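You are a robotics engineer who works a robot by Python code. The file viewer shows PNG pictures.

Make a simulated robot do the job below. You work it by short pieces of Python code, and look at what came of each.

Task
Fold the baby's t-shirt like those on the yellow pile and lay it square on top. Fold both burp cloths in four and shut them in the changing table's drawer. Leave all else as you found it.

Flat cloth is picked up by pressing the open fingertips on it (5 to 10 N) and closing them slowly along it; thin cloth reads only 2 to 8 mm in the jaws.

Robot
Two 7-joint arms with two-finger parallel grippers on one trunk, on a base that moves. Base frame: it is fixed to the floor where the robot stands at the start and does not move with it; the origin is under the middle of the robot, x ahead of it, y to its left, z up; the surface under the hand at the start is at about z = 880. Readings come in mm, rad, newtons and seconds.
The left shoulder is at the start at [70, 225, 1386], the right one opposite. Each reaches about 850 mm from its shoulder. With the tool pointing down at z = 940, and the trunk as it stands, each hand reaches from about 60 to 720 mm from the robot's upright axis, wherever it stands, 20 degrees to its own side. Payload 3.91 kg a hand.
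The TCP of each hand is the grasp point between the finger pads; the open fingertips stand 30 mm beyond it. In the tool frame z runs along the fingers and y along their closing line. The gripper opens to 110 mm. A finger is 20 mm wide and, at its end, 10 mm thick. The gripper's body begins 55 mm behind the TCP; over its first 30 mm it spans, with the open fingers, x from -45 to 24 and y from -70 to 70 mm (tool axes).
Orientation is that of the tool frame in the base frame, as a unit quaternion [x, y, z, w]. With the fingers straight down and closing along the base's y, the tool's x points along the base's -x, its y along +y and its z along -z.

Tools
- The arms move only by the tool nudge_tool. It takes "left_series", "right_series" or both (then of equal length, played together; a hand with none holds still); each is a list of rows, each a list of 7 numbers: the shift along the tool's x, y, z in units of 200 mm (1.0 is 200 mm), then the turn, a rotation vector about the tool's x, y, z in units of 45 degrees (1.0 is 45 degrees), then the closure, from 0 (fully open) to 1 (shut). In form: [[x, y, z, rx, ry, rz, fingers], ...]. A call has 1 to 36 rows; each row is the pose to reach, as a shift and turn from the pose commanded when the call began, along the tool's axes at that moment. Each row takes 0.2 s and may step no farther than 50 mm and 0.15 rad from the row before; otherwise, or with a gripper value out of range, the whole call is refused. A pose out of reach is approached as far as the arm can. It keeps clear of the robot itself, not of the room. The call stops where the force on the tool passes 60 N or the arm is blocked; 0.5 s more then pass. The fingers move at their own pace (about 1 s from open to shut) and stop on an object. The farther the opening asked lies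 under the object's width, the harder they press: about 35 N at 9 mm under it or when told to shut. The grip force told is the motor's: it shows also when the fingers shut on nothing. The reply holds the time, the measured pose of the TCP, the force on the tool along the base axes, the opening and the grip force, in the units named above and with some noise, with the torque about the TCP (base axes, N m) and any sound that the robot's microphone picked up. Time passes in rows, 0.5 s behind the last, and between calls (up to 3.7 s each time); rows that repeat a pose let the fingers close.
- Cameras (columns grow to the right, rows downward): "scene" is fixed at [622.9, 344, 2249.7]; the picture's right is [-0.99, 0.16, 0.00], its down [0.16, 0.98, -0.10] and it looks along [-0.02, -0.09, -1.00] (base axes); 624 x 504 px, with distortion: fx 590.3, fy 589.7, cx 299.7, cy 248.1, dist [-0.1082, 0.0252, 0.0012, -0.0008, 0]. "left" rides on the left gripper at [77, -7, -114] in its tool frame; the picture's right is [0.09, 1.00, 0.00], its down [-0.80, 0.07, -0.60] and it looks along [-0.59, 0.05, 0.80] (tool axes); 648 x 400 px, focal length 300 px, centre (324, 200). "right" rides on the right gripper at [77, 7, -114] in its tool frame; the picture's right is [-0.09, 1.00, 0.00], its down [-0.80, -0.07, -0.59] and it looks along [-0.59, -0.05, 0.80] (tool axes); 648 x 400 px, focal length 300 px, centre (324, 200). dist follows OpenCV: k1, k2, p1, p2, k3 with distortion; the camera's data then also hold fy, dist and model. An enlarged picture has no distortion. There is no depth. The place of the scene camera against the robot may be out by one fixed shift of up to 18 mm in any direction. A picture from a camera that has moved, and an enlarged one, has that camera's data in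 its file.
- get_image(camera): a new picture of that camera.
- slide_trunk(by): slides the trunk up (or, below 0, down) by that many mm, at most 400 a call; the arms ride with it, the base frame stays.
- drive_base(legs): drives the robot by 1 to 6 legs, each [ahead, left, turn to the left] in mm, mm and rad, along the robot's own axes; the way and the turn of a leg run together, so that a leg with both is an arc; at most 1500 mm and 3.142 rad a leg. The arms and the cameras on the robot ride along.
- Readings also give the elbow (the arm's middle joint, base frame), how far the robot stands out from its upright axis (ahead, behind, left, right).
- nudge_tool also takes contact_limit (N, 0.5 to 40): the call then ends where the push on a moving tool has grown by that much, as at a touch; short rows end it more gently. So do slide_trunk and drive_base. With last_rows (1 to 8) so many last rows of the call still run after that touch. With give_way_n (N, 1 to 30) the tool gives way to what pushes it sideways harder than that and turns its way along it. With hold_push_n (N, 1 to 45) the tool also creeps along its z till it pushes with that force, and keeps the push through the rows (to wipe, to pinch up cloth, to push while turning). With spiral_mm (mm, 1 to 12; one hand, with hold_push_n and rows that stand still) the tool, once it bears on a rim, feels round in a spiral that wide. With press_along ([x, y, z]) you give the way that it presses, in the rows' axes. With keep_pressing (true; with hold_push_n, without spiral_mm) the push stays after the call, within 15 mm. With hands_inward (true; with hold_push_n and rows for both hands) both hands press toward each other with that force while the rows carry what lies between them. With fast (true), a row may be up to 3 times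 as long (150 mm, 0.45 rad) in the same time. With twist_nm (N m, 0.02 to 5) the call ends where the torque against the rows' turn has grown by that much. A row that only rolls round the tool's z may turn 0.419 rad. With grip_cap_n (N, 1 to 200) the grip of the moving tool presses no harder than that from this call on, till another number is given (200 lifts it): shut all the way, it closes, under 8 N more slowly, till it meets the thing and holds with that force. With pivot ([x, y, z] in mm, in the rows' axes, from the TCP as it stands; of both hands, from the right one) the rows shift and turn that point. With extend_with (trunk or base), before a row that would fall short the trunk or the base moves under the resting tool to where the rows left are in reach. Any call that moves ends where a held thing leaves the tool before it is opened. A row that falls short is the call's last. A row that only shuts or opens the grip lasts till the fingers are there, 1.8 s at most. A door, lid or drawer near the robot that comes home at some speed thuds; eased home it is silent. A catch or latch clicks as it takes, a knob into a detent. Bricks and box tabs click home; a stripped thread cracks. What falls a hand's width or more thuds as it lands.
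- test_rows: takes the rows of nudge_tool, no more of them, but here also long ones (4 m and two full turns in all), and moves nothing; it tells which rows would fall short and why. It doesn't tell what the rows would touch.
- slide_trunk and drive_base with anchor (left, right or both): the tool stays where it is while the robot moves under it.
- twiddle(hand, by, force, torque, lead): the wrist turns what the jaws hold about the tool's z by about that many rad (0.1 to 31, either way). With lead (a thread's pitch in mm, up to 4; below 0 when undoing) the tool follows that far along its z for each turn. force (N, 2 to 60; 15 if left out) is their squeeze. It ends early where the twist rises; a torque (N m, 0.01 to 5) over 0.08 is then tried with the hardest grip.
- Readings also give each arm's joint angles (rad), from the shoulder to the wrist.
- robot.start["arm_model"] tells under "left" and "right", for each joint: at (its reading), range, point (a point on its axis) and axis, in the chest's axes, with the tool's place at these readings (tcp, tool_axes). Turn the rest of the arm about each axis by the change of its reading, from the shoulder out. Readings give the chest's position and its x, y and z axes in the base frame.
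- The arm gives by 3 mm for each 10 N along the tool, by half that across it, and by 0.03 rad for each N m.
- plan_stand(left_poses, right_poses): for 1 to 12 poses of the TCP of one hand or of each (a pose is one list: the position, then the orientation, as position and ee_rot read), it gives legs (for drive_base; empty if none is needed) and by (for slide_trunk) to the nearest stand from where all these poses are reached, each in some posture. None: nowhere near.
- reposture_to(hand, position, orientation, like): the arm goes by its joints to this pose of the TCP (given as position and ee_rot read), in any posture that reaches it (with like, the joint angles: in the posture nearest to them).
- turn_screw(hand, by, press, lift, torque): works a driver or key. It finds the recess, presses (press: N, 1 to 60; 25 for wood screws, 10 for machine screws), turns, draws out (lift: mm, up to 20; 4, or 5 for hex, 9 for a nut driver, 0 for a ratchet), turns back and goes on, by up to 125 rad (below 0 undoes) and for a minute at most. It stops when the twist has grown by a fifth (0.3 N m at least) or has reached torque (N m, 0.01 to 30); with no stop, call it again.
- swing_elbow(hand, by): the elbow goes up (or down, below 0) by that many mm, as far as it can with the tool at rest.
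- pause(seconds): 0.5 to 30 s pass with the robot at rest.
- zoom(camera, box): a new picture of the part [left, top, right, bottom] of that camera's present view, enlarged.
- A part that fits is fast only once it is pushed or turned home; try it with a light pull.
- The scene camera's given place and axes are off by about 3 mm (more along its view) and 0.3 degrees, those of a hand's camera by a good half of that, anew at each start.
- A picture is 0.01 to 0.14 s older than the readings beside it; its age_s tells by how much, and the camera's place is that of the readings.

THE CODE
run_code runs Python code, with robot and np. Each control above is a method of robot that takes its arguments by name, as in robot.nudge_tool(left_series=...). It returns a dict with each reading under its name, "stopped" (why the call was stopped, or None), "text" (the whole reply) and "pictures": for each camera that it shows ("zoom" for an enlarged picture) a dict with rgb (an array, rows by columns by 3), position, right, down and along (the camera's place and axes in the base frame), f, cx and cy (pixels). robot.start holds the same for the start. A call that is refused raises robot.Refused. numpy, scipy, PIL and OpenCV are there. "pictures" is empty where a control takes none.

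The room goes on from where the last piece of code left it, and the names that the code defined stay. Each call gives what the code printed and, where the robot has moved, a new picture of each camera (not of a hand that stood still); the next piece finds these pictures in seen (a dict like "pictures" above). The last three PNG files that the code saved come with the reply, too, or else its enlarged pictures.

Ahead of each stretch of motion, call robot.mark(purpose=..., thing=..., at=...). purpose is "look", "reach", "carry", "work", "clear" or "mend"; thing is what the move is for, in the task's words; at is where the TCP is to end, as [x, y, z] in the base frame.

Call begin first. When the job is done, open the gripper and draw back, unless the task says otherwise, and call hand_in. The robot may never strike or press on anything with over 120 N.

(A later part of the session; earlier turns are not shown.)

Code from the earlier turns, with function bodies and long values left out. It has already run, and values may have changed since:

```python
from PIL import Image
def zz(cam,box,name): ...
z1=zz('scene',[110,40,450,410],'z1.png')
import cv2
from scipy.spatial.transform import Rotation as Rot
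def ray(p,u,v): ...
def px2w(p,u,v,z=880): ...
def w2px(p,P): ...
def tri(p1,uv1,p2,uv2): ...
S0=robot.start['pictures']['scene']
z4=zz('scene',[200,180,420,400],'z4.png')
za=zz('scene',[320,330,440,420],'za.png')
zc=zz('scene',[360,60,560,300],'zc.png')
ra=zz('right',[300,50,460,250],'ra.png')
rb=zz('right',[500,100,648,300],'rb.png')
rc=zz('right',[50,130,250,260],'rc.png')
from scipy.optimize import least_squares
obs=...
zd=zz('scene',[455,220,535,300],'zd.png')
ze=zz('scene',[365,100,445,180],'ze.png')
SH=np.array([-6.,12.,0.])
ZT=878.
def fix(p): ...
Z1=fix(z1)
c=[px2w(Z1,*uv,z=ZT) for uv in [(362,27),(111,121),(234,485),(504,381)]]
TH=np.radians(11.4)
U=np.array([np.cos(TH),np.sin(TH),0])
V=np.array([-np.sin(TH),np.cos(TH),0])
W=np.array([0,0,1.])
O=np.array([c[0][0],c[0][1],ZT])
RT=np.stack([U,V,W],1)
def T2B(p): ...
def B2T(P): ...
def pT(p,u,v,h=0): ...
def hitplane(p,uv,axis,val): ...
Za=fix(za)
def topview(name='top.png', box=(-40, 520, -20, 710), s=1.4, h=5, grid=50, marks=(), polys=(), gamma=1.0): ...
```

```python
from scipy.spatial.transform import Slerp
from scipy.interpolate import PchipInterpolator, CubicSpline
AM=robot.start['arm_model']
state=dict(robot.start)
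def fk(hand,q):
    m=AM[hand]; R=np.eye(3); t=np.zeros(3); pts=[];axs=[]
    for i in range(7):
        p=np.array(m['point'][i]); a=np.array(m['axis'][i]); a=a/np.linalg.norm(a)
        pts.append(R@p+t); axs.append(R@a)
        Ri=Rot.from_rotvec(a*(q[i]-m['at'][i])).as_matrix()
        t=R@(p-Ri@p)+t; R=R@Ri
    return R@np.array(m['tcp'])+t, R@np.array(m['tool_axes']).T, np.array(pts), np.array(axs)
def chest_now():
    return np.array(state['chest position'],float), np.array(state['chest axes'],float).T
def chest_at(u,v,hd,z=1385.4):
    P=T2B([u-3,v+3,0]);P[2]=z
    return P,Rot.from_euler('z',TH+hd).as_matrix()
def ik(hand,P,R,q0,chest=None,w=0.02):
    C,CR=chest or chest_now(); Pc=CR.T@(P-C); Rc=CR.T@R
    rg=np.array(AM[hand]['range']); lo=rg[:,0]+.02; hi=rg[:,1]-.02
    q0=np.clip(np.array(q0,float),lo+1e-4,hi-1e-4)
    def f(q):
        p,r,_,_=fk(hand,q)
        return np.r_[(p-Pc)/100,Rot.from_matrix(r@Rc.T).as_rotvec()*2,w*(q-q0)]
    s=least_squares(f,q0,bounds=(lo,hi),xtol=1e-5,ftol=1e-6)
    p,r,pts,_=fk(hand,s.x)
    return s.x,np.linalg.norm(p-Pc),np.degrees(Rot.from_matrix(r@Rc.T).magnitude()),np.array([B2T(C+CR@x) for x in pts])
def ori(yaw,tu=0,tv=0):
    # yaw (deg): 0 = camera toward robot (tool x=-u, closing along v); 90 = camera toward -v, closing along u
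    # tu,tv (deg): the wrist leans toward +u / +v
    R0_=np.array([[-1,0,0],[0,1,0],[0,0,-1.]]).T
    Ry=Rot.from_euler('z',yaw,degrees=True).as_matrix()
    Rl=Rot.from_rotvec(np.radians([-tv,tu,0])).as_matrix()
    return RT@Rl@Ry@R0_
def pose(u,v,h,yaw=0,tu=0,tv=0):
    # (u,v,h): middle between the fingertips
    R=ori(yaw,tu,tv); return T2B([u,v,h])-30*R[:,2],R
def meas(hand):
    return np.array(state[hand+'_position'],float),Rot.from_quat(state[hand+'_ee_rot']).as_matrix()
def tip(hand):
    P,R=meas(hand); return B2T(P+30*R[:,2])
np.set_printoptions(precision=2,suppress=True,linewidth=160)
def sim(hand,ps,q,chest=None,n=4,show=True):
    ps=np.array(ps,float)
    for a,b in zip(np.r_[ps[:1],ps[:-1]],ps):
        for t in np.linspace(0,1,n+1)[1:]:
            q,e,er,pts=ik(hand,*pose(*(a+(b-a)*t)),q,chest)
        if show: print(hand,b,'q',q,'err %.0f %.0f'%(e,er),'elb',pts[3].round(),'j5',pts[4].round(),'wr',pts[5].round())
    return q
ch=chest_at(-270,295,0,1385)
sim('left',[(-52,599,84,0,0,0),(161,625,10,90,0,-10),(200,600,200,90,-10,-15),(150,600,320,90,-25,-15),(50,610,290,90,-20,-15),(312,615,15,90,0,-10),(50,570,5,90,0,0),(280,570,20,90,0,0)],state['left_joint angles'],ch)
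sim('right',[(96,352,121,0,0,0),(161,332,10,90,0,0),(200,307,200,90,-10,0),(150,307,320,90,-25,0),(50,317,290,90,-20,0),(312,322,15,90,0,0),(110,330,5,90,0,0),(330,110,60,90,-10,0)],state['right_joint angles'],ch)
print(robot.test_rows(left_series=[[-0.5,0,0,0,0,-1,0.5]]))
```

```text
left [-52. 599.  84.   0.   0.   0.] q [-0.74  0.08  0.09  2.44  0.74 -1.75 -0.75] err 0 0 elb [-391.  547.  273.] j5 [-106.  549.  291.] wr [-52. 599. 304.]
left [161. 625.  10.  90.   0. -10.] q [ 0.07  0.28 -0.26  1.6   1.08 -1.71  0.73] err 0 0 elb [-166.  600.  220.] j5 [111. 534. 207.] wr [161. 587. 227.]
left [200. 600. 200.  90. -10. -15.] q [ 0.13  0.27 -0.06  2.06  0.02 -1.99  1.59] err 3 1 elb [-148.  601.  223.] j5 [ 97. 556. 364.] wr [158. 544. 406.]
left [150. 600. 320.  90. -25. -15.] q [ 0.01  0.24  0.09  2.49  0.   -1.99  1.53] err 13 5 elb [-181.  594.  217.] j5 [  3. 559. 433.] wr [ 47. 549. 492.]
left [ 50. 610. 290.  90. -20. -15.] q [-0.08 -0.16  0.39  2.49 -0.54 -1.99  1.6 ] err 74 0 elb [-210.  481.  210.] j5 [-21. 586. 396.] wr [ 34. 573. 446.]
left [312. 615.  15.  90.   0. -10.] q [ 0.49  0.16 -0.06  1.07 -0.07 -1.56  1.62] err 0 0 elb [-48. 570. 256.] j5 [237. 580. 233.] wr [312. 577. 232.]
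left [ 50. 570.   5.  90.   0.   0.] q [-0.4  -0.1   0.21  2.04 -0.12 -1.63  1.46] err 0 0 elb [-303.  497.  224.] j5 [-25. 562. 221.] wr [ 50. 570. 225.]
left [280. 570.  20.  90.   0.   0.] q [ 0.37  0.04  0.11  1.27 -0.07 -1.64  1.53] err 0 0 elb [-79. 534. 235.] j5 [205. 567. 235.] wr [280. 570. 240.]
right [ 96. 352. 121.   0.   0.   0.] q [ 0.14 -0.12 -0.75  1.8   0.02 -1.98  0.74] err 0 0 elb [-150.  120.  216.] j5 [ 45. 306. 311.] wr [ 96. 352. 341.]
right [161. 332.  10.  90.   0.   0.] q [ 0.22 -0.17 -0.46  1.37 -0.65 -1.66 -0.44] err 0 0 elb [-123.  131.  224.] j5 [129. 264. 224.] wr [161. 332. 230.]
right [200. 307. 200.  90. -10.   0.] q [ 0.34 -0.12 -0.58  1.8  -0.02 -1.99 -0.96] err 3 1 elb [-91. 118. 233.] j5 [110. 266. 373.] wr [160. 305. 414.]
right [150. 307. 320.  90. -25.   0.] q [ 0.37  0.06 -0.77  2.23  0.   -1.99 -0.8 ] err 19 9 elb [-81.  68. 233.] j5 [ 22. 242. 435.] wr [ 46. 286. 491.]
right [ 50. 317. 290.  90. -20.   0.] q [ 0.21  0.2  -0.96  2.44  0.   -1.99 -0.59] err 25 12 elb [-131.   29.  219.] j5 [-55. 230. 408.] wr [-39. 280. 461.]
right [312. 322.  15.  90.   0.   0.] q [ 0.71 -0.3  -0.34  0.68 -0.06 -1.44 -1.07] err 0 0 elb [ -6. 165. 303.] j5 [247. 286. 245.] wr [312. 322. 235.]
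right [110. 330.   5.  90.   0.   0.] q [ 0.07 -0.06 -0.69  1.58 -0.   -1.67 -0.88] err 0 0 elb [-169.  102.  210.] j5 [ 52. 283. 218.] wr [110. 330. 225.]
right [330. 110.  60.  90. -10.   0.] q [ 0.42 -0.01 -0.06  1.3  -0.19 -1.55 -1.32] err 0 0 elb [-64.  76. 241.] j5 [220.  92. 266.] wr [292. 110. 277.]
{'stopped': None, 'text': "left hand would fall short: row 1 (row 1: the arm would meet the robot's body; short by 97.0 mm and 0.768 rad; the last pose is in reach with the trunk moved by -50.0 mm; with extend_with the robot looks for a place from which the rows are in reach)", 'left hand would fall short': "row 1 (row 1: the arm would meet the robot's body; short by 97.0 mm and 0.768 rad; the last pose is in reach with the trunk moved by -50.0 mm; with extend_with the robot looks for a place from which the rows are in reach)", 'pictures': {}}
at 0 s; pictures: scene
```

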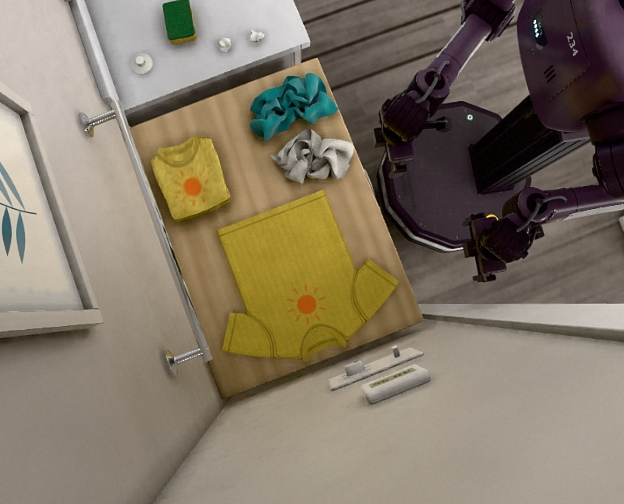

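```python
ch=chest_at(-255,288,np.radians(-1),1385)
sim('left',[(-32,588,84,0,0,0),(315,630,40,90,0,-10),(315,630,5,90,0,-10),(335,630,150,90,-15,-12),(360,630,305,90,-35,-12),(210,630,170,90,-35,-12),(62,630,22,90,-40,-10),(320,570,5,90,0,0),(80,570,20,90,-20,0)],state['left_joint angles'],ch)
sim('right',[(112,339,121,0,0,0),(315,332,40,90,0,-5),(315,332,5,90,0,-5),(335,332,150,90,-15,-5),(360,332,305,90,-35,-5),(210,332,170,90,-35,-5),(62,332,22,90,-40,0),(258,330,5,90,0,0),(150,330,20,90,-20,0),(384,110,60,0,-20,0)],state['right_joint angles'],ch)
```

```text
left [-32. 588.  84.   0.   0.   0.] q [-0.74  0.08  0.09  2.44  0.74 -1.75 -0.73] err 0 0 elb [-372.  543.  273.] j5 [-87. 539. 291.] wr [-32. 588. 304.]
left [315. 630.  40.  90.   0. -10.] q [ 0.52  0.15 -0.14  1.07  0.91 -1.61  0.72] err 0 0 elb [-20. 553. 261.] j5 [265. 537. 244.] wr [315. 592. 257.]
left [315. 630.   5.  90.   0. -10.] q [ 0.53  0.09 -0.04  0.98  0.85 -1.47  0.74] err 0 0 elb [-18. 536. 259.] j5 [265. 536. 220.] wr [315. 592. 222.]
left [335. 630. 150.  90. -15. -12.] q [ 0.46  0.29 -0.25  1.48  0.99 -1.72  0.76] err 0 0 elb [-39. 593. 258.] j5 [233. 536. 323.] wr [278. 585. 358.]
left [360. 630. 305.  90. -35. -12.] q [ 0.54  0.39 -0.23  1.78  1.03 -1.75  0.76] err 0 0 elb [-24. 619. 278.] j5 [204. 541. 430.] wr [235. 587. 481.]
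left [210. 630. 170.  90. -35. -12.] q [-0.13 -0.05  0.07  2.21  0.99 -1.34  0.45] err 0 0 elb [-205.  501.  208.] j5 [ 53. 521. 328.] wr [ 85. 587. 346.]
left [ 62. 630.  22.  90. -40. -10.] q [-0.75 -0.38  0.52  2.16 -0.39 -0.6   1.34] err 0 0 elb [-368.  414.  289.] j5 [-149.  578.  206.] wr [-79. 595. 187.]
left [320. 570.   5.  90.   0.   0.] q [ 0.45  0.05  0.11  1.11  0.02 -1.57  1.44] err 0 0 elb [-38. 530. 247.] j5 [245. 561. 225.] wr [320. 570. 225.]
left [ 80. 570.  20.  90. -20.   0.] q [-0.54 -0.38  0.39  2.18 -0.22 -1.23  1.26] err 0 0 elb [-316.  411.  256.] j5 [-67. 549. 227.] wr [  5. 570. 227.]
right [112. 339. 121.   0.   0.   0.] q [ 0.14 -0.12 -0.75  1.8   0.02 -1.98  0.72] err 0 0 elb [-138.  112.  216.] j5 [ 60. 293. 311.] wr [112. 339. 341.]
right [315. 332.  40.  90.   0.  -5.] q [ 0.71 -0.28 -0.28  0.75 -0.57 -1.45 -0.62] err 0 0 elb [  8. 147. 301.] j5 [271. 252. 263.] wr [315. 313. 259.]
right [315. 332.   5.  90.   0.  -5.] q [ 0.74 -0.27 -0.34  0.61 -0.51 -1.33 -0.66] err 0 0 elb [ 15. 146. 308.] j5 [270. 254. 237.] wr [315. 313. 224.]
right [335. 332. 150.  90. -15.  -5.] q [ 0.6  -0.24 -0.35  1.23 -0.61 -1.6  -0.55] err 0 0 elb [-14. 140. 279.] j5 [242. 250. 344.] wr [278. 313. 362.]
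right [360. 332. 305.  90. -35.  -5.] q [ 0.69 -0.2  -0.45  1.53 -0.62 -1.67 -0.48] err 0 0 elb [  8. 127. 294.] j5 [212. 250. 453.] wr [234. 314. 484.]
right [210. 332. 170.  90. -35.  -5.] q [ 0.38  0.19 -0.88  1.93 -0.56 -1.57 -0.11] err 0 0 elb [-72.  20. 236.] j5 [ 79. 240. 339.] wr [ 84. 314. 349.]
right [ 62. 332.  22.  90. -40.   0.] q [ 0.8   0.26 -1.93  1.85 -0.29 -1.56  0.63] err 0 0 elb [ 11.   2. 296.] j5 [-46. 271. 219.] wr [-79. 332. 191.]
right [258. 330.   5.  90.   0.   0.] q [ 0.63 -0.21 -0.48  0.82 -0.94 -1.41 -0.15] err 0 0 elb [ -5. 131. 283.] j5 [247. 257. 237.] wr [258. 330. 225.]
right [150. 330.  20.  90. -20.   0.] q [ 0.35  0.17 -0.99  1.62 -0.81 -1.43  0.21] err 0 0 elb [-82.  26. 231.] j5 [ 86. 257. 242.] wr [ 75. 330. 227.]
right [384. 110.  60.   0. -20.   0.] q [ 0.48  0.08 -0.18  1.22 -0.44 -1.31  0.58] err 0 0 elb [-39.  39. 251.] j5 [245.  70. 264.] wr [309. 110. 267.]
at 0 s; pictures: none, as the robot has not moved
```

```python
def upd(r,quiet=False):
    for k,v in r.items():
        if k not in('pictures',): state[k]=v
    if not quiet: rep(r)
    return r
def robT():
    x,y,hd=state['robot x, y, heading']; p=B2T([x,y,ZT]); return p[0],p[1],np.degrees(hd-TH)
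def rep(r=None):
    if r is not None:
        if r.get('stopped'): print('STOPPED:',r['stopped'])
        known=('clock','left_','right_','trunk travel','robot x','stands out','chest ')
        for ln in r['text'].split('\n'):
            if not ln.startswith(known): print('  >',ln)
    for h in('left','right'):
        P,R=meas(h); z=-RT.T@R[:,2]; x=RT.T@R[:,0]
        print(h,'tip',tip(h).round(1),'yaw %.0f tu %.0f tv %.0f'%(np.degrees(np.arctan2(-x[1],-x[0])),np.degrees(np.arctan2(z[0],z[2])),np.degrees(np.arctan2(z[1],z[2]))),'open',state[h+'_gripper_width'],'grip',state[h+'_gripper_force'],'F',(RT.T@np.array(state[h+'_force'])).round(1),'elb',B2T(state[h+'_elbow']).round(),'q',np.array(state[h+'_joint angles']).round(2))
    print('t',state['clock'],'robot',np.round(robT(),1),'chest z',state['chest position'][2])
def drive_to(u,v,hd,**kw):
    u0,v0,h0=robT(); th=np.radians(hd-h0); a=np.radians(h0)
    d=np.array([[np.cos(a),np.sin(a)],[-np.sin(a),np.cos(a)]])@np.array([u-u0,v-v0])
    if abs(th)>1e-3: d=np.linalg.solve(np.array([[np.sin(th),-(1-np.cos(th))],[1-np.cos(th),np.sin(th)]])/th,d)
    print('leg',d,th)
    return upd(robot.drive_base(legs=[[float(d[0]),float(d[1]),float(th)]],**kw))
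OPEN={'left':110.,'right':110.}
def plan(L=None,R=None,speed=170.,wspeed=0.55,ramp=0.35,seg=None):
    hs={h:w for h,w in(('left',L),('right',R)) if w}
    K={}
    for h,ws in hs.items():
        P0,R0_=meas(h); ps=[tip(h)];rs=[R0_];os_=[OPEN[h]]
        for w in ws:
            ps.append(np.array(w[:3],float)); rs.append(rs[-1] if w[3] is None else ori(*w[3:6])); os_.append(os_[-1] if w[6] is None else w[6])
        K[h]=(np.array(ps),Rot.from_matrix(np.array(rs)),np.array(os_,float))
    m=len(next(iter(hs.values())))
    dt=np.zeros(m)
    for h,(ps,rs,os_) in K.items():
        assert len(ps)==m+1
        dt=np.maximum(dt,np.maximum(np.linalg.norm(np.diff(ps,axis=0),axis=1)/speed,(rs[:-1].inv()*rs[1:]).magnitude()/wspeed))
        dt=np.maximum(dt,np.abs(np.diff(os_))/110)
    dt=np.maximum(dt,0.1)
    if seg is not None: dt=np.array([d if s is None else max(s,d) for d,s in zip(dt,seg)])
    tk=np.r_[0,np.cumsum(dt)]
    n=max(1,int(np.ceil((tk[-1]+ramp)/0.2)))
    while True:
        tt=np.linspace(0,1,n*20+1); rr=min(.5,ramp/(n*0.2))
        vel=np.clip(np.minimum(tt,1-tt)/max(rr,1e-6),0,1); s=np.r_[0,np.cumsum((vel[1:]+vel[:-1])/2)]; s=(s/s[-1]*tk[-1])[20::20]
        s=np.minimum(s,tk[-1])
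        out={};ok=True
        for h,(ps,rs,os_) in K.items():
            p=PchipInterpolator(tk,ps)(s); r=Slerp(tk,rs)(s); o=np.interp(s,tk,os_)
            Rm=r.as_matrix(); P=np.array([T2B(a) for a in p])-30*Rm[:,:,2]
            P0,R0_=meas(h)
            allP=np.r_[[P0],P]; allR=Rot.from_matrix(np.r_[[R0_],Rm])
            if np.linalg.norm(np.diff(allP,axis=0),axis=1).max()>48 or (allR[:-1].inv()*allR[1:]).magnitude().max()>0.143: ok=False
            out[h]=(P,Rm,o)
        if ok: return out
        n+=1
def rows_of(h,P,Rm,o,ref=None):
    P0,R0_=ref or meas(h)
    return [[float(x) for x in np.r_[R0_.T@(p-P0)/200,Rot.from_matrix(R0_.T@r).as_rotvec()/(np.pi/4),np.clip(1-oo/110,0,1)]] for p,r,oo in zip(P,Rm,o)]
def check(pl,chest=None,show=True):
    for h,(P,Rm,o) in pl.items():
        q=state[h+'_joint angles']; E=[];er=[]
        for p,r in zip(P,Rm):
            q,e,e2,pts=ik(h,p,r,q,chest); E.append(pts[[3,4,5]]);er.append((e,e2))
        E=np.array(E); print(h,len(P),'rows; model err',np.max(er,0).round(1),'max v elbow/j5/wrist',E[:,:,1].max(0).round(),'end elbow',E[-1,0].round(),'q',q)
    r=robot.test_rows(**{h+'_series':rows_of(h,*[a[:36] for a in pl[h]]) for h in pl}); print(r['text'])
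    return r
def run(pl,quiet=False,**kw):
    n=len(next(iter(pl.values()))[0]); k=int(np.ceil(n/36)); b=np.linspace(0,n,k+1).round().astype(int)
    for i in range(k):
        r=robot.nudge_tool(**{h+'_series':rows_of(h,*[a[b[i]:b[i+1]] for a in pl[h]]) for h in pl},**kw)
        for h in pl: OPEN[h]=float(pl[h][2][b[i+1]-1])
        upd(r,quiet or i<k-1 and not r['stopped'])
        if r['stopped']:
            if quiet: rep(r)
            break
    return r
def mark(purpose,thing,p):
    robot.mark(purpose=purpose,thing=thing,at=[float(x) for x in (pose(*p[:6])[0] if len(p)>=6 else T2B([p[0],p[1],p[2]+30]))])
mark('reach',"baby's t-shirt",(315,332,5))
r=drive_to(-255,283,-1)
```

```text
leg [165.51 -14.72] 0.18051424220741027
left tip [-29.4 583.4  84. ] yaw -1 tu 0 tv 0 open 110.0 grip 0.0 F [-0.  -2.   0.1] elb [-372.  538.  275.] q [-0.74  0.08  0.09  2.44  0.74 -1.75 -0.74]
right tip [113.6 333.9 121.3] yaw -1 tu 0 tv 0 open 110.0 grip 0.1 F [-0.5  1.2 -0.7] elb [-129.   97.  217.] q [ 0.17 -0.08 -0.8   1.81  0.15 -1.99  0.67]
t 2.8 robot [-257.6  282.5   -0.9] chest z 1385.8
at 3 s; pictures: scene, right, left
```

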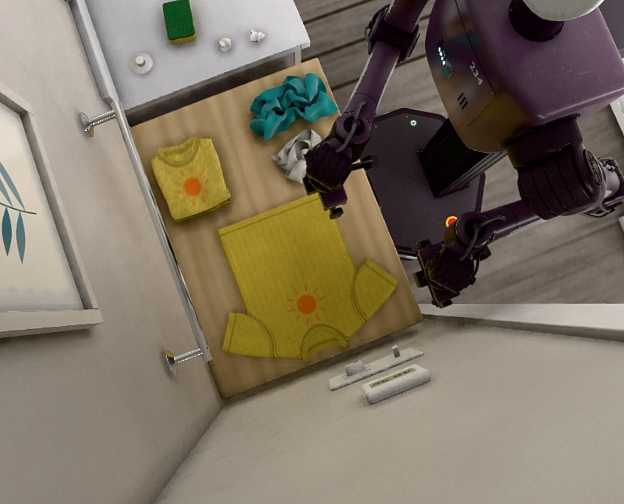

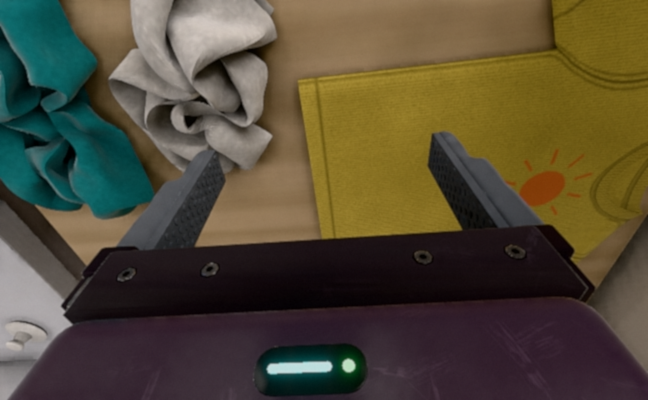

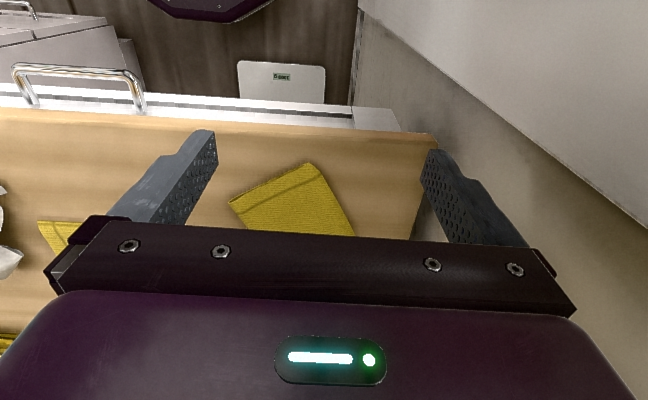

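```python
R1=seen['right'];L1=seen['left']
def triT(*a):
    p,e=tri(*a); return B2T(p).round(1),round(e,1)
print('hem',triT(ra,(311,337),R1,(298.5,80)))
print('pit',triT(rb,(499,145),R1,(555,48)))
print('sun',triT(rb,(520,312),R1,(542,188)))
print('sleeve',triT(rb,(479,95),L1,(228,203)))
print('hem L',triT(L1,(37,221),R1,(298.5,80)))
print('handle R',triT(ra,(210,98),L1,(17,68)))
print('handle L',triT(ra,(398,43),L1,(130,76)))
print('foot R',triT(ra,(222,158),L1,(34,106)))
print('foot L',triT(ra,(407,103),L1,(141,112)))
print('corner FL',pT(L1,437,139), 'sleeve tip',pT(L1,308,162,5))
gL=(315,630);gR=(315,334)
pl=plan(L=[(140,590,80,45,0,-6,70),(295,625,50,90,0,-10,46),(*gL,22,90,0,-10,46)],
        R=[(210,334,95,45,0,-2,70),(300,334,52,90,0,-5,46),(*gR,22,90,0,-5,46)])
check(pl);
```

```text
hem (array([101.5, 313.6,   6.2]), np.float64(1.0))
pit (array([ 99.2, 516.9,   6. ]), np.float64(0.1))
sun (array([236.5, 551.8,   4.5]), np.float64(2.8))
sleeve (array([ 64. , 500.8,   8.4]), np.float64(0.8))
hem L (array([100.5, 313.7,   6.5]), np.float64(1.7))
handle R (array([-17.8, 288.9, -77.7]), np.float64(1.9))
handle L (array([-17.6, 394.4, -77.6]), np.float64(2.3))
foot R (array([ 19.5, 285.4, -78.9]), np.float64(1.6))
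foot L (array([ 16.8, 395.6, -76.3]), np.float64(0.8))
corner FL [ -8.14 676.76   0.  ] sleeve tip [ 17.74 572.26   5.  ]
left 18 rows; model err [0. 0.] max v elbow/j5/wrist [615. 539. 592.] end elbow [-22. 544. 257.] q [ 0.5   0.13 -0.09  1.06  0.82 -1.55  0.78]
right 18 rows; model err [0. 0.] max v elbow/j5/wrist [152. 293. 334.] end elbow [  8. 147. 302.] q [ 0.7  -0.29 -0.32  0.7  -0.44 -1.4  -0.73]
left hand would fall short: row 2, 3, 4, 5, 6, 7, 8, 9, 10, 11, 12, 13, 14, 15, 16, 17, 18 (row 2: the arm would meet the robot's body; short by 20.0 mm and 0.087 rad; another posture of the arm reaches the last pose; with extend_with the robot looks for a place from which the rows are in reach)
right hand would fall short: row 3, 4, 5, 6, 7, 8, 9, 10, 11, 12, 13, 14, 15, 16, 17, 18 (row 3: the arm would meet the robot's body; short by 9.0 mm and 0.07 rad; another posture of the arm reaches the last pose; with extend_with the robot looks for a place from which the rows are in reach)
at 3 s; pictures: scene
```

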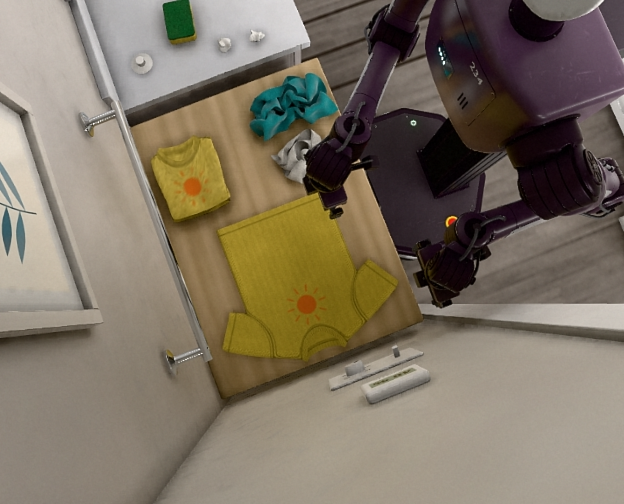

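```python
def tst(pl):
    r=robot.test_rows(**{h+'_series':rows_of(h,*[a[:36] for a in pl[h]]) for h in pl}); return r['text']
gL=(313,630);gR=(313,333)
for tu in (0,-10,-20,-30):
    print(tu,'L',tst(plan(L=[(110,590,80,20,tu,-4,80),(230,610,65,65,tu,-8,50),(*gL,22,90,0,-10,46)])))
    print(tu,'R',tst(plan(R=[(190,334,95,20,tu,0,80),(260,334,65,65,tu,-3,50),(*gR,22,90,0,-5,46)])))
print('R-90',tst(plan(R=[(210,334,95,-45,0,-2,70),(*gR,22,-90,0,-5,46)])))
```

```text
0 L left hand would fall short: row 1, 2, 3, 4, 5, 6, 7, 8, 9, 10, 11, 12, 13, 14, 15, 16, 17, 18 (row 1: the arm would meet the robot's body; short by 5.0 mm and 0.017 rad; another posture of the arm reaches the last pose; with extend_with the robot looks for a place from which the rows are in reach)
0 R right hand would fall short: row 3, 4, 5, 6, 7, 8, 9, 10, 11, 12, 13, 14, 15, 16, 17 (row 3: the arm would meet the robot's body; short by 23.0 mm and 0.105 rad; another posture of the arm reaches the last pose; with extend_with the robot looks for a place from which the rows are in reach)
-10 L left hand would fall short: row 2, 3, 4, 5, 6, 7, 8, 9, 10, 11, 12, 13, 14, 15, 16, 17, 18 (row 2: the arm would meet the robot's body; short by 29.0 mm and 0.07 rad; another posture of the arm reaches the last pose; with extend_with the robot looks for a place from which the rows are in reach)
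-10 R right hand would fall short: row 7, 8, 9, 10, 11, 12, 13, 14, 15, 16, 17 (row 7: the arm would meet the robot's body; short by 4.0 mm and 0.035 rad; another posture of the arm reaches the last pose; with extend_with the robot looks for a place from which the rows are in reach)
-20 L every row is in reach
-20 R every row is in reach
-30 L left hand would fall short: row 5, 6, 7, 8, 9, 10, 11, 12, 13, 14, 15, 16 (row 5: the arm would meet the robot's body; short by 20.0 mm and 0.105 rad; another posture of the arm reaches the last pose; with extend_with the robot looks for a place from which the rows are in reach)
-30 R every row is in reach
R-90 right hand would fall short: row 9, 10, 11, 12, 13, 14, 15, 16 (row 9: the arm would meet the robot's body; short by 16.0 mm and 0.105 rad; another posture of the arm reaches the last pose; with extend_with the robot looks for a place from which the rows are in reach)
at 3 s; pictures: scene
```

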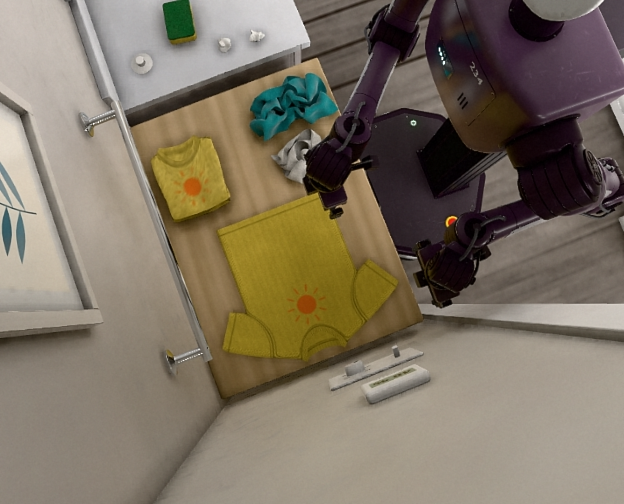

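```python
def tlong(L=None,R=None):
    kw={}
    for h,ws in(('left',L),('right',R)):
        if ws:
            ps=[pose(*w[:6]) for w in ws]
            kw[h+'_series']=rows_of(h,[p[0] for p in ps],[p[1] for p in ps],[w[6] if len(w)>6 and w[6] is not None else OPEN[h] for w in ws])
    return robot.test_rows(**kw)['text']
L_in=[(110,590,80,20,-20,-4,80),(230,610,65,65,-20,-8,50),(*gL,22,90,0,-10,46)]
R_in=[(190,334,95,20,-20,0,80),(260,334,65,65,-20,-3,50),(*gR,22,90,0,-5,46)]
def op1(v,tv): return [(313,v,3,90,0,tv,0),(320,v,60,90,-10,tv,0),(335,v,150,90,-25,tv,0),(360,v,305,90,-42,tv,0),(210,v,170,90,-38,tv,0),(62,v,22,90,-30,tv,0),(40,v,90,90,-30,tv,30)]
print(tlong(L=L_in+op1(630,-10),R=R_in+op1(333,-5)))
print(tlong(L=L_in+op1(630,-10)))
print(tlong(R=R_in+op1(333,-5)))
```

```text
every row is in reach
every row is in reach
every row is in reach
at 3 s; pictures: scene
```

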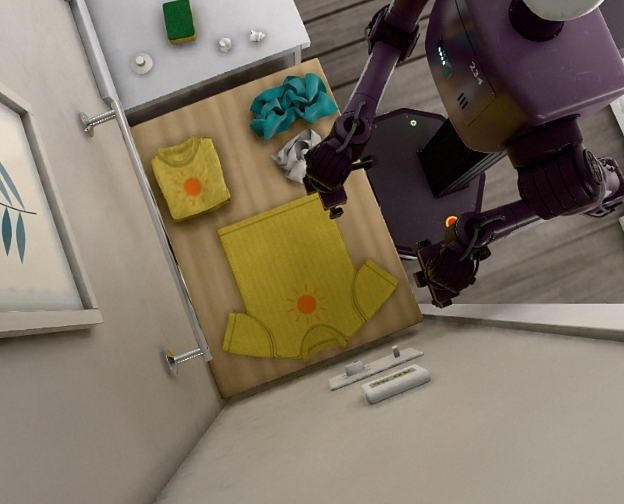

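```python
L_in[-1]=(*gL,18,90,0,-10,46);R_in[-1]=(*gR,18,90,0,-5,46)
pl=plan(L=L_in,R=R_in)
print(tst(pl))
mark('reach',"baby's t-shirt",(*gR,3,90,0,-5))
r=run(pl)
```

```text
every row is in reach
  > left joints allow a turn about the tool's z of: [6.109, -4.189]
  > right joints allow a turn about the tool's z of: [0.0, -2.967]
left tip [312.  628.9  19.3] yaw 90 tu -0 tv -10 open 46.9 grip 0.1 F [ 1.7 -1.  -1. ] elb [-10. 526. 264.] q [ 0.55  0.07 -0.05  0.98  1.16 -1.47  0.44]
right tip [311.7 332.4  19.5] yaw 90 tu -0 tv -5 open 47.2 grip 0.1 F [ 0.1  0.6 -0.8] elb [ 18. 135. 309.] q [ 0.75 -0.25 -0.37  0.66 -0.75 -1.34 -0.41]
t 8.1 robot [-257.6  282.4   -0.9] chest z 1386.2
at 8 s; pictures: scene, right, left
```

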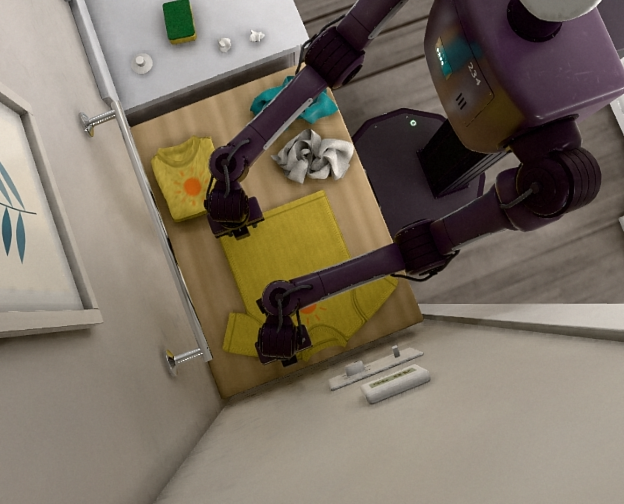

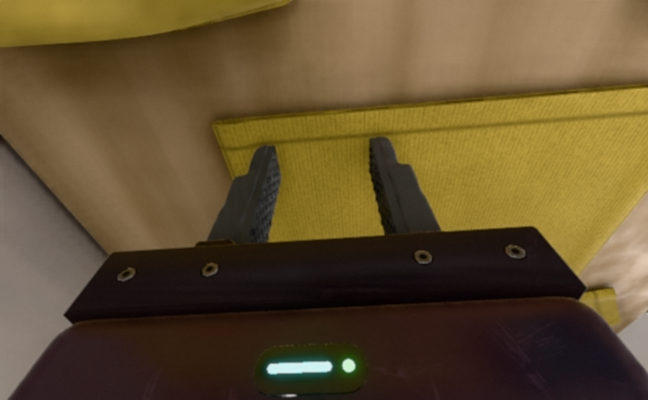

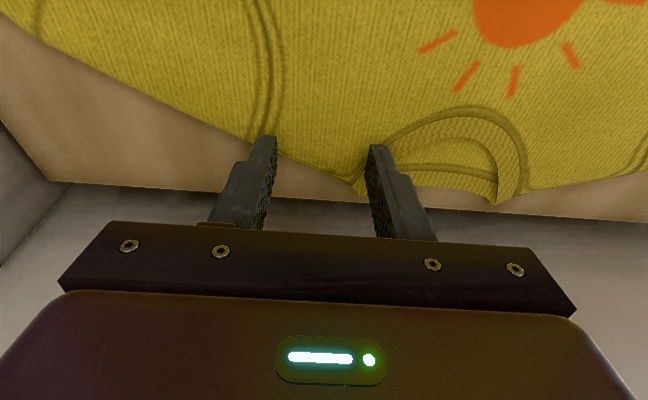

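```python
Lc=seen['left'];Rc=seen['right']
for uv in [(248,144),(300,163),(355,181),(497,205),(50,180),(430,213),(640,222)]: print('L',uv,pT(Lc,*uv,5 if uv[1]<210 and uv[0]>60 else 0))
for uv in [(213,123),(430,105),(640,87)]: print('R',uv,pT(Rc,*uv,5))
def proj(p,T): return w2px(p,[T2B(t) for t in np.atleast_2d(T)])
print(proj(Lc,[(312+23,619,19),(312-23,619,19)]), proj(Rc,[(312+23,322,19),(312-23,322,19)]))
```

```text
L (248, 144) [355.27 633.85   5.  ]
L (300, 163) [324.92 644.99   5.  ]
L (355, 181) [289.23 656.35   5.  ]
L (497, 205) [188.43 668.67   5.  ]
L (50, 180) [494.45 681.13   0.  ]
L (430, 213) [228.06 687.12   0.  ]
L (640, 222) [ 69.54 680.55   0.  ]
R (213, 123) [371.1  314.74   5.  ]
R (430, 105) [254.36 315.05   5.  ]
R (640, 87) [149.59 315.02   5.  ]
[[279.76 139.75]
 [368.37 146.96]] [[278.02 142.62]
 [366.73 135.43]]
at 8 s; pictures: none, as the robot has not moved
```

```python
def still(h,os_): return [[0,0,0,0,0,0,float(np.clip(1-o/110,0,1))] for o in os_]
mark('reach',"baby's t-shirt",(*gR,3,90,0,-5))
r=upd(robot.nudge_tool(left_series=still('left',[46]*7),right_series=still('right',[46]*7),hold_push_n=8))
```

```text
> left joints allow a turn about the tool's z of: [6.109, -4.189]
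  > right joints allow a turn about the tool's z of: [0.0, -2.793]
left tip [312.8 631.2   5.5] yaw 90 tu -0 tv -10 open 45.8 grip 0.0 F [ 0.4 -2.   7.1] elb [ -8. 518. 266.] q [ 0.56  0.04  0.03  0.93  1.08 -1.4   0.47]
right tip [312.7 333.3   4.3] yaw 90 tu -0 tv -5 open 46.2 grip 0.0 F [-1.9  0.2  7.1] elb [ 25. 138. 317.] q [ 0.78 -0.26 -0.41  0.57 -0.68 -1.27 -0.46]
t 10.1 robot [-257.6  282.5   -0.9] chest z 1386.2
at 10 s; pictures: scene, right, left
```

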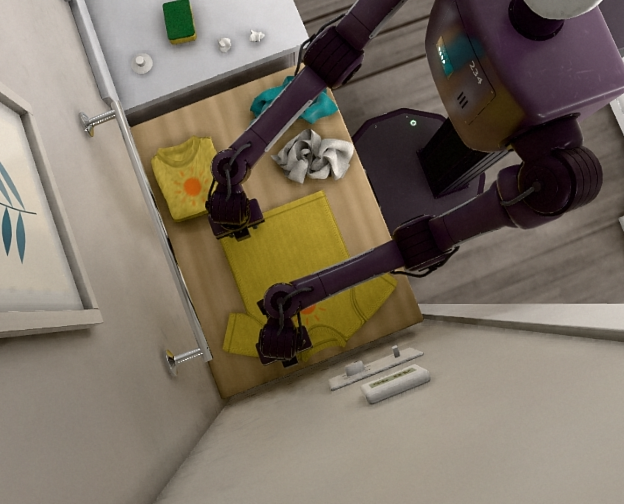

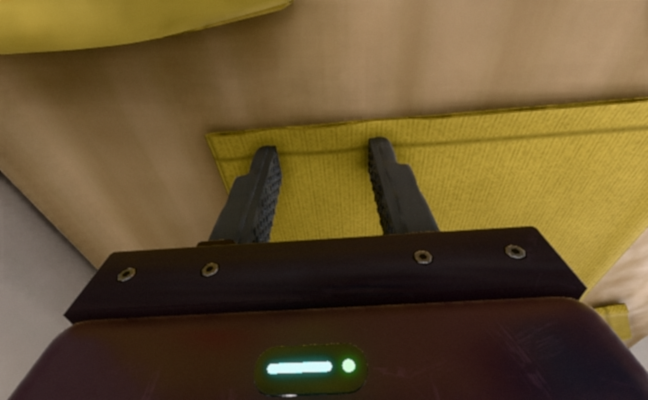

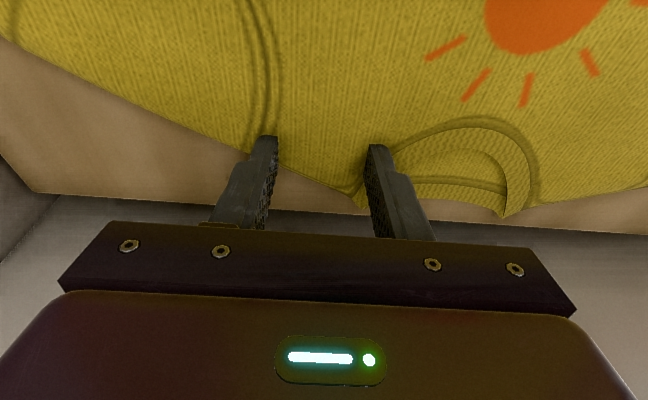

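```python
seq=[41,36,31,26,21,16,10,4,0,0]
mark('work',"baby's t-shirt",(*gR,3,90,0,-5))
r=upd(robot.nudge_tool(left_series=still('left',seq),right_series=still('right',seq),hold_push_n=8))
OPEN['left']=OPEN['right']=0.
a=zz('right',[200,70,450,230],'a.png');b=zz('left',[200,70,450,230],'b.png')
```

```text
> left joints allow a turn about the tool's z of: [6.109, -4.189]
  > right joints allow a turn about the tool's z of: [0.0, -2.793]
left tip [312.5 631.6   5.4] yaw 90 tu -0 tv -10 open 5.3 grip 4.7 F [-1.2 -0.3  8. ] elb [ -7. 518. 266.] q [ 0.56  0.04  0.04  0.93  1.07 -1.39  0.47]
right tip [312.6 333.9   4.2] yaw 90 tu -0 tv -5 open 5.0 grip 5.2 F [-1.1 -0.1  8.8] elb [ 25. 138. 317.] q [ 0.78 -0.26 -0.41  0.56 -0.68 -1.26 -0.46]
t 18.9 robot [-257.6  282.5   -0.9] chest z 1386.3
{'position': array([ 727.1,   72.3, 1018.6]), 'right': array([-0.99, -0.11,  0.  ]), 'down': array([-0.08,  0.75,  0.66]), 'along': array([-0.07,  0.66, -0.75]), 'f': 749.2, 'cx': 321.5, 'cy': 325.0, 'age_s': 0.08} (400, 648, 3)
{'position': array([ 683.7,  354.5, 1011.6]), 'right': array([-0.96, -0.28, -0.02]), 'down': array([-0.21,  0.66,  0.72]), 'along': array([-0.19,  0.7 , -0.69]), 'f': 749.2, 'cx': 321.5, 'cy': 325.0, 'age_s': 0.097} (400, 648, 3)
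at 19 s; pictures: scene, right, left, a.png, b.png
```

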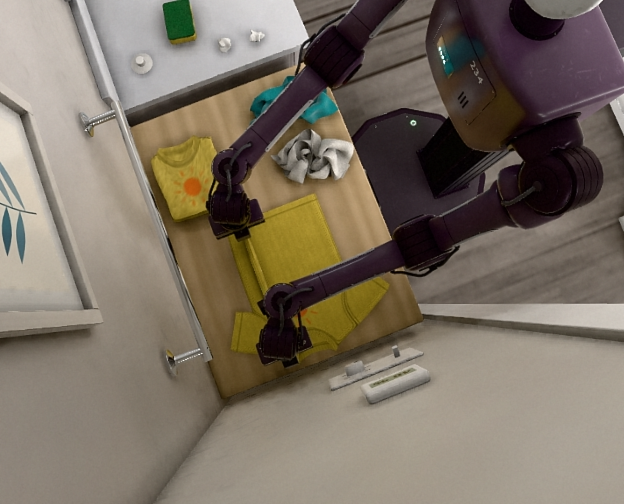

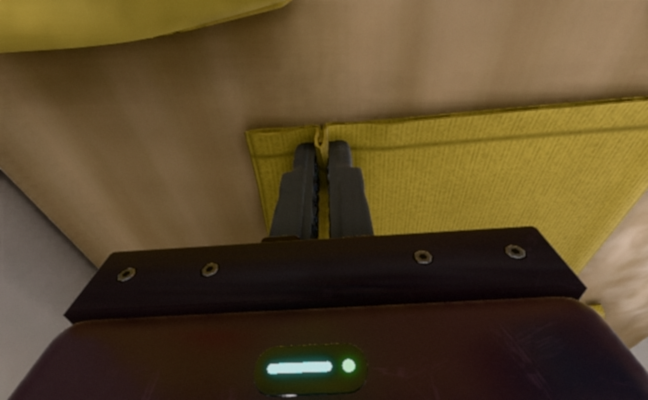

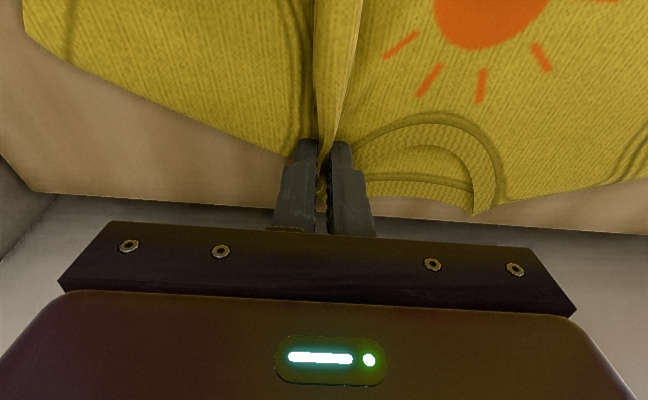

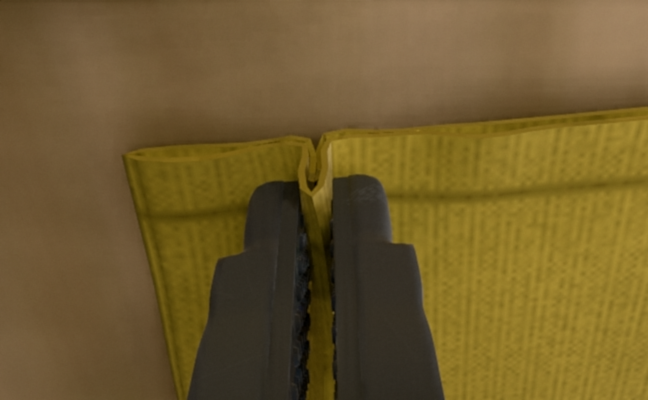

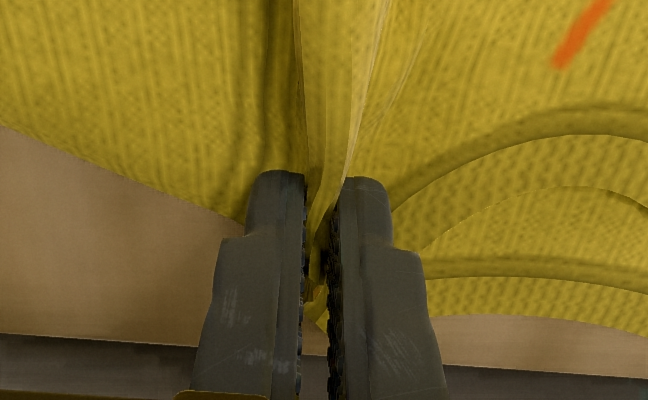

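```python
def lift1(v,tv): return [(316,v,50,90,-8,tv,0),(330,v,150,90,-24,tv,0),(358,v,298,90,-42,tv,0)]
pl=plan(L=lift1(631.5,-10),R=lift1(332.5,-5),speed=120,ramp=0.5)
check(pl)
mark('work',"baby's t-shirt",(358,332.5,298,90,-42,-5))
r=run(pl)
```

```text
left 15 rows; model err [0. 0.] max v elbow/j5/wrist [565. 529. 597.] end elbow [-28. 565. 258.] q [ 0.49  0.21 -0.08  1.82  1.3  -1.58  0.35]
right 15 rows; model err [0. 0.] max v elbow/j5/wrist [136. 249. 315.] end elbow [ 17.  85. 295.] q [ 0.72 -0.07 -0.59  1.58 -0.77 -1.55 -0.19]
every row is in reach
  > left joints allow a turn about the tool's z of: [5.411, -2.793]
  > right joints allow a turn about the tool's z of: [4.538, -3.491]
left tip [359.2 631.  291.6] yaw 94 tu -42 tv -13 open 3.6 grip 34.6 F [-0.  -1.5 -0.2] elb [-40. 566. 251.] q [ 0.44  0.21 -0.07  1.86  1.16 -1.57  0.48]
right tip [358.9 331.9 292.6] yaw 92 tu -42 tv -6 open 4.8 grip 4.1 F [ 0.1  1.7 -0.2] elb [ 13.  84. 291.] q [ 0.7  -0.06 -0.59  1.6  -0.8  -1.55 -0.18]
t 22.3 robot [-257.6  282.5   -0.9] chest z 1386.0
at 22 s; pictures: scene, right, left
```

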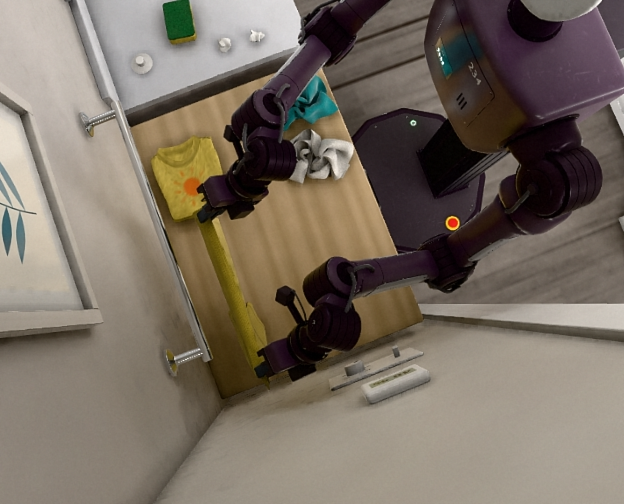

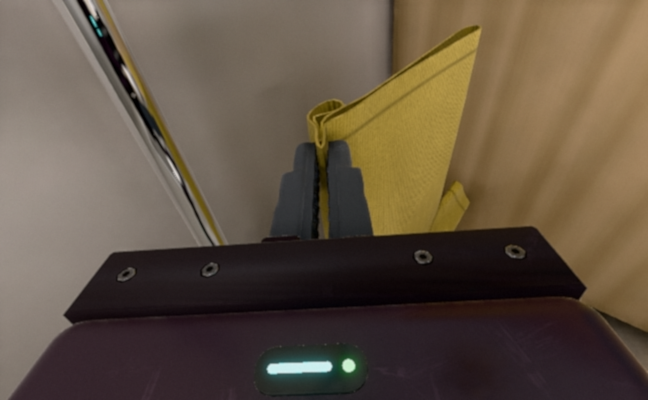

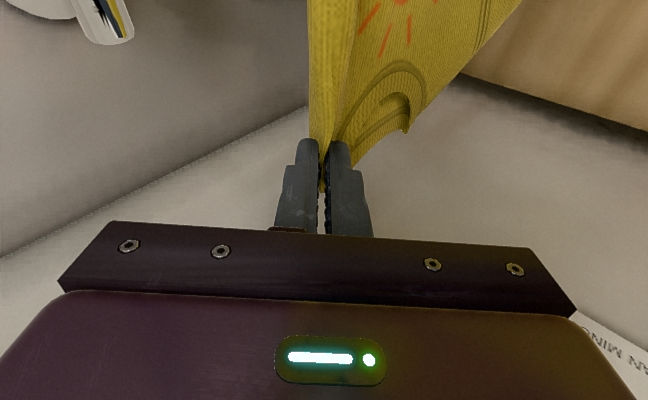

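```python
Rc=seen['right'];Lc=seen['left']
print('hem corner',hitplane(Rc,(480,27),1,315))
print('cuff1',hitplane(Rc,(457,181),1,505),'cuff2',hitplane(Rc,(470,204),1,575))
a=zz('right',[280,0,560,250],'a.png');b=zz('scene',[170,180,330,400],'b.png')
```

```text
hem corner [355.3  315.    93.79]
cuff1 [358.26 505.    55.05] cuff2 [345.94 575.     8.74]
{'position': array([ 683.7,   62.3, 1265.9]), 'right': array([-0.75, -0.03, -0.66]), 'down': array([-0.51,  0.66,  0.55]), 'along': array([ 0.41,  0.75, -0.51]), 'f': 479.5, 'cx': 170.4, 'cy': 320.0, 'age_s': 0.079} (400, 648, 3)
{'position': array([ 622.9,  344. , 2249.7]), 'right': array([-0.99,  0.16,  0.  ]), 'down': array([ 0.16,  0.98, -0.1 ]), 'along': array([-0.02, -0.09, -1.  ]), 'f': 1335.1, 'cx': 425.6, 'cy': 155.3, 'age_s': 0.081} (503, 624, 3)
at 23 s; pictures: a.png, b.png
```

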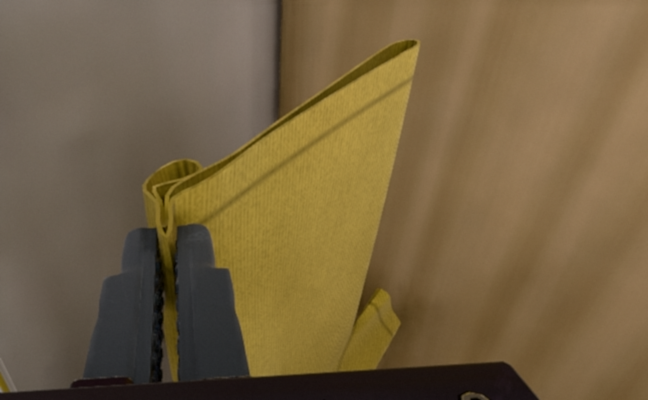

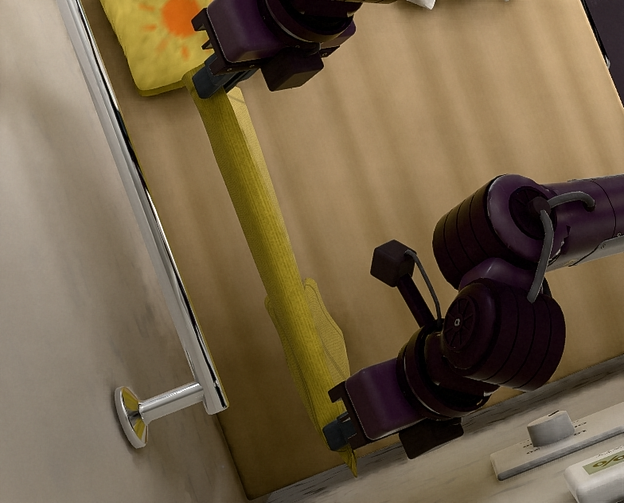

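```python
def lay1(v,tv): return [(335,v,296,90,-42,tv,0),(192,v,155,90,-37,tv,0),(56,v,21,90,-30,tv,0)]
pl=plan(L=lay1(630,-10),R=lay1(330.5,-5),speed=100,ramp=0.5)
check(pl)
mark('work',"baby's t-shirt",(56,330.5,21,90,-30,-5))
r=run(pl)
```

```text
left 24 rows; model err [0.1 0.1] max v elbow/j5/wrist [608. 572. 595.] end elbow [-351.  410.  281.] q [-0.7  -0.38  0.51  2.2  -0.32 -0.86  1.29]
right 24 rows; model err [0. 0.] max v elbow/j5/wrist [ 91. 250. 314.] end elbow [-20. -33. 277.] q [ 0.65  0.37 -1.68  1.91 -0.5  -1.42  0.61]
every row is in reach
  > left joints allow a turn about the tool's z of: [5.76, 0.0]
  > right joints allow a turn about the tool's z of: [4.887, -4.887]
left tip [ 55.2 630.3  20.5] yaw 93 tu -30 tv -11 open 3.6 grip 35.2 F [ 2.6 -1.3 -2.7] elb [-388.  482.  288.] q [-0.81 -0.13  0.38  2.21 -0.24 -0.83  1.51]
right tip [ 55.1 330.8  21. ] yaw 91 tu -30 tv -6 open 4.8 grip 4.2 F [0.9 0.6 0.2] elb [-26. -39. 278.] q [ 0.64  0.39 -1.7   1.92 -0.33 -1.42  0.46]
t 30.7 robot [-257.6  282.5   -0.9] chest z 1385.8
at 31 s; pictures: scene, right, left
```

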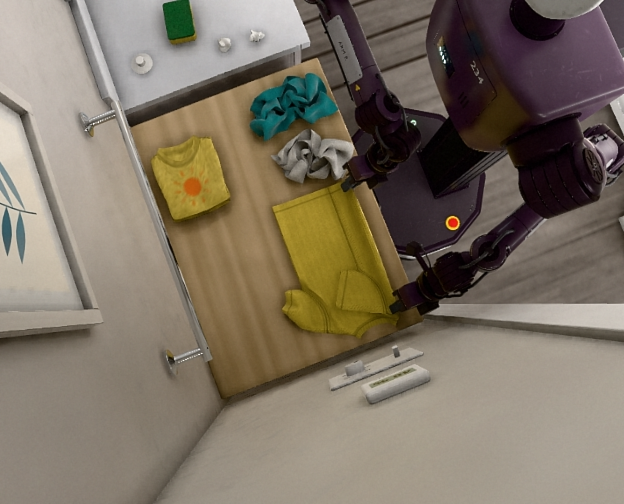

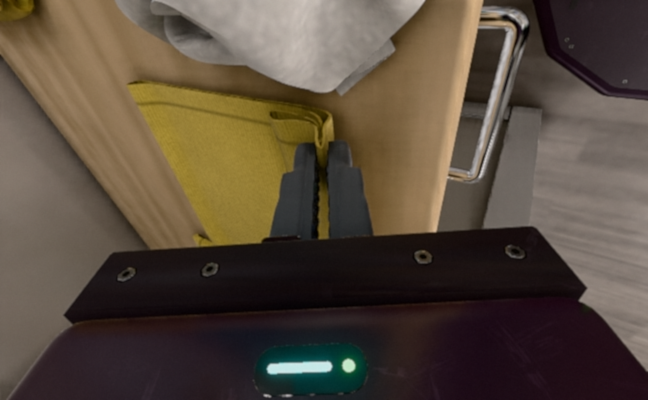

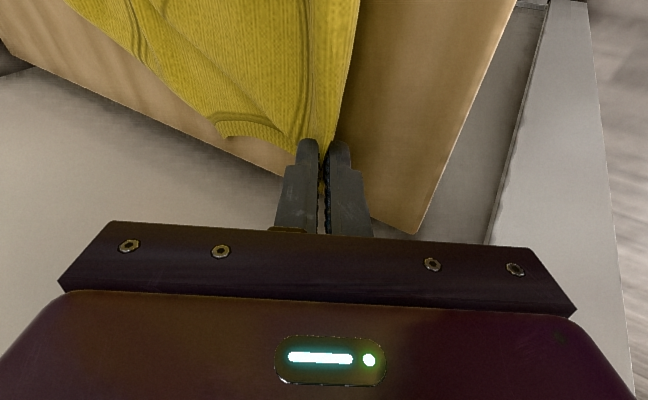

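```python
t=topview('top.png',box=(-20,380,270,700),s=2.2)
a=zz('scene',[270,275,330,335],'a.png')
```

```text
{'position': array([ 622.9,  344. , 2249.7]), 'right': array([-0.99,  0.16,  0.  ]), 'down': array([ 0.16,  0.98, -0.1 ]), 'along': array([-0.02, -0.09, -1.  ]), 'f': 4930.4, 'cx': 309.4, 'cy': -225.1, 'age_s': 0.097} (503, 624, 3)
at 31 s; pictures: top.png, a.png
```

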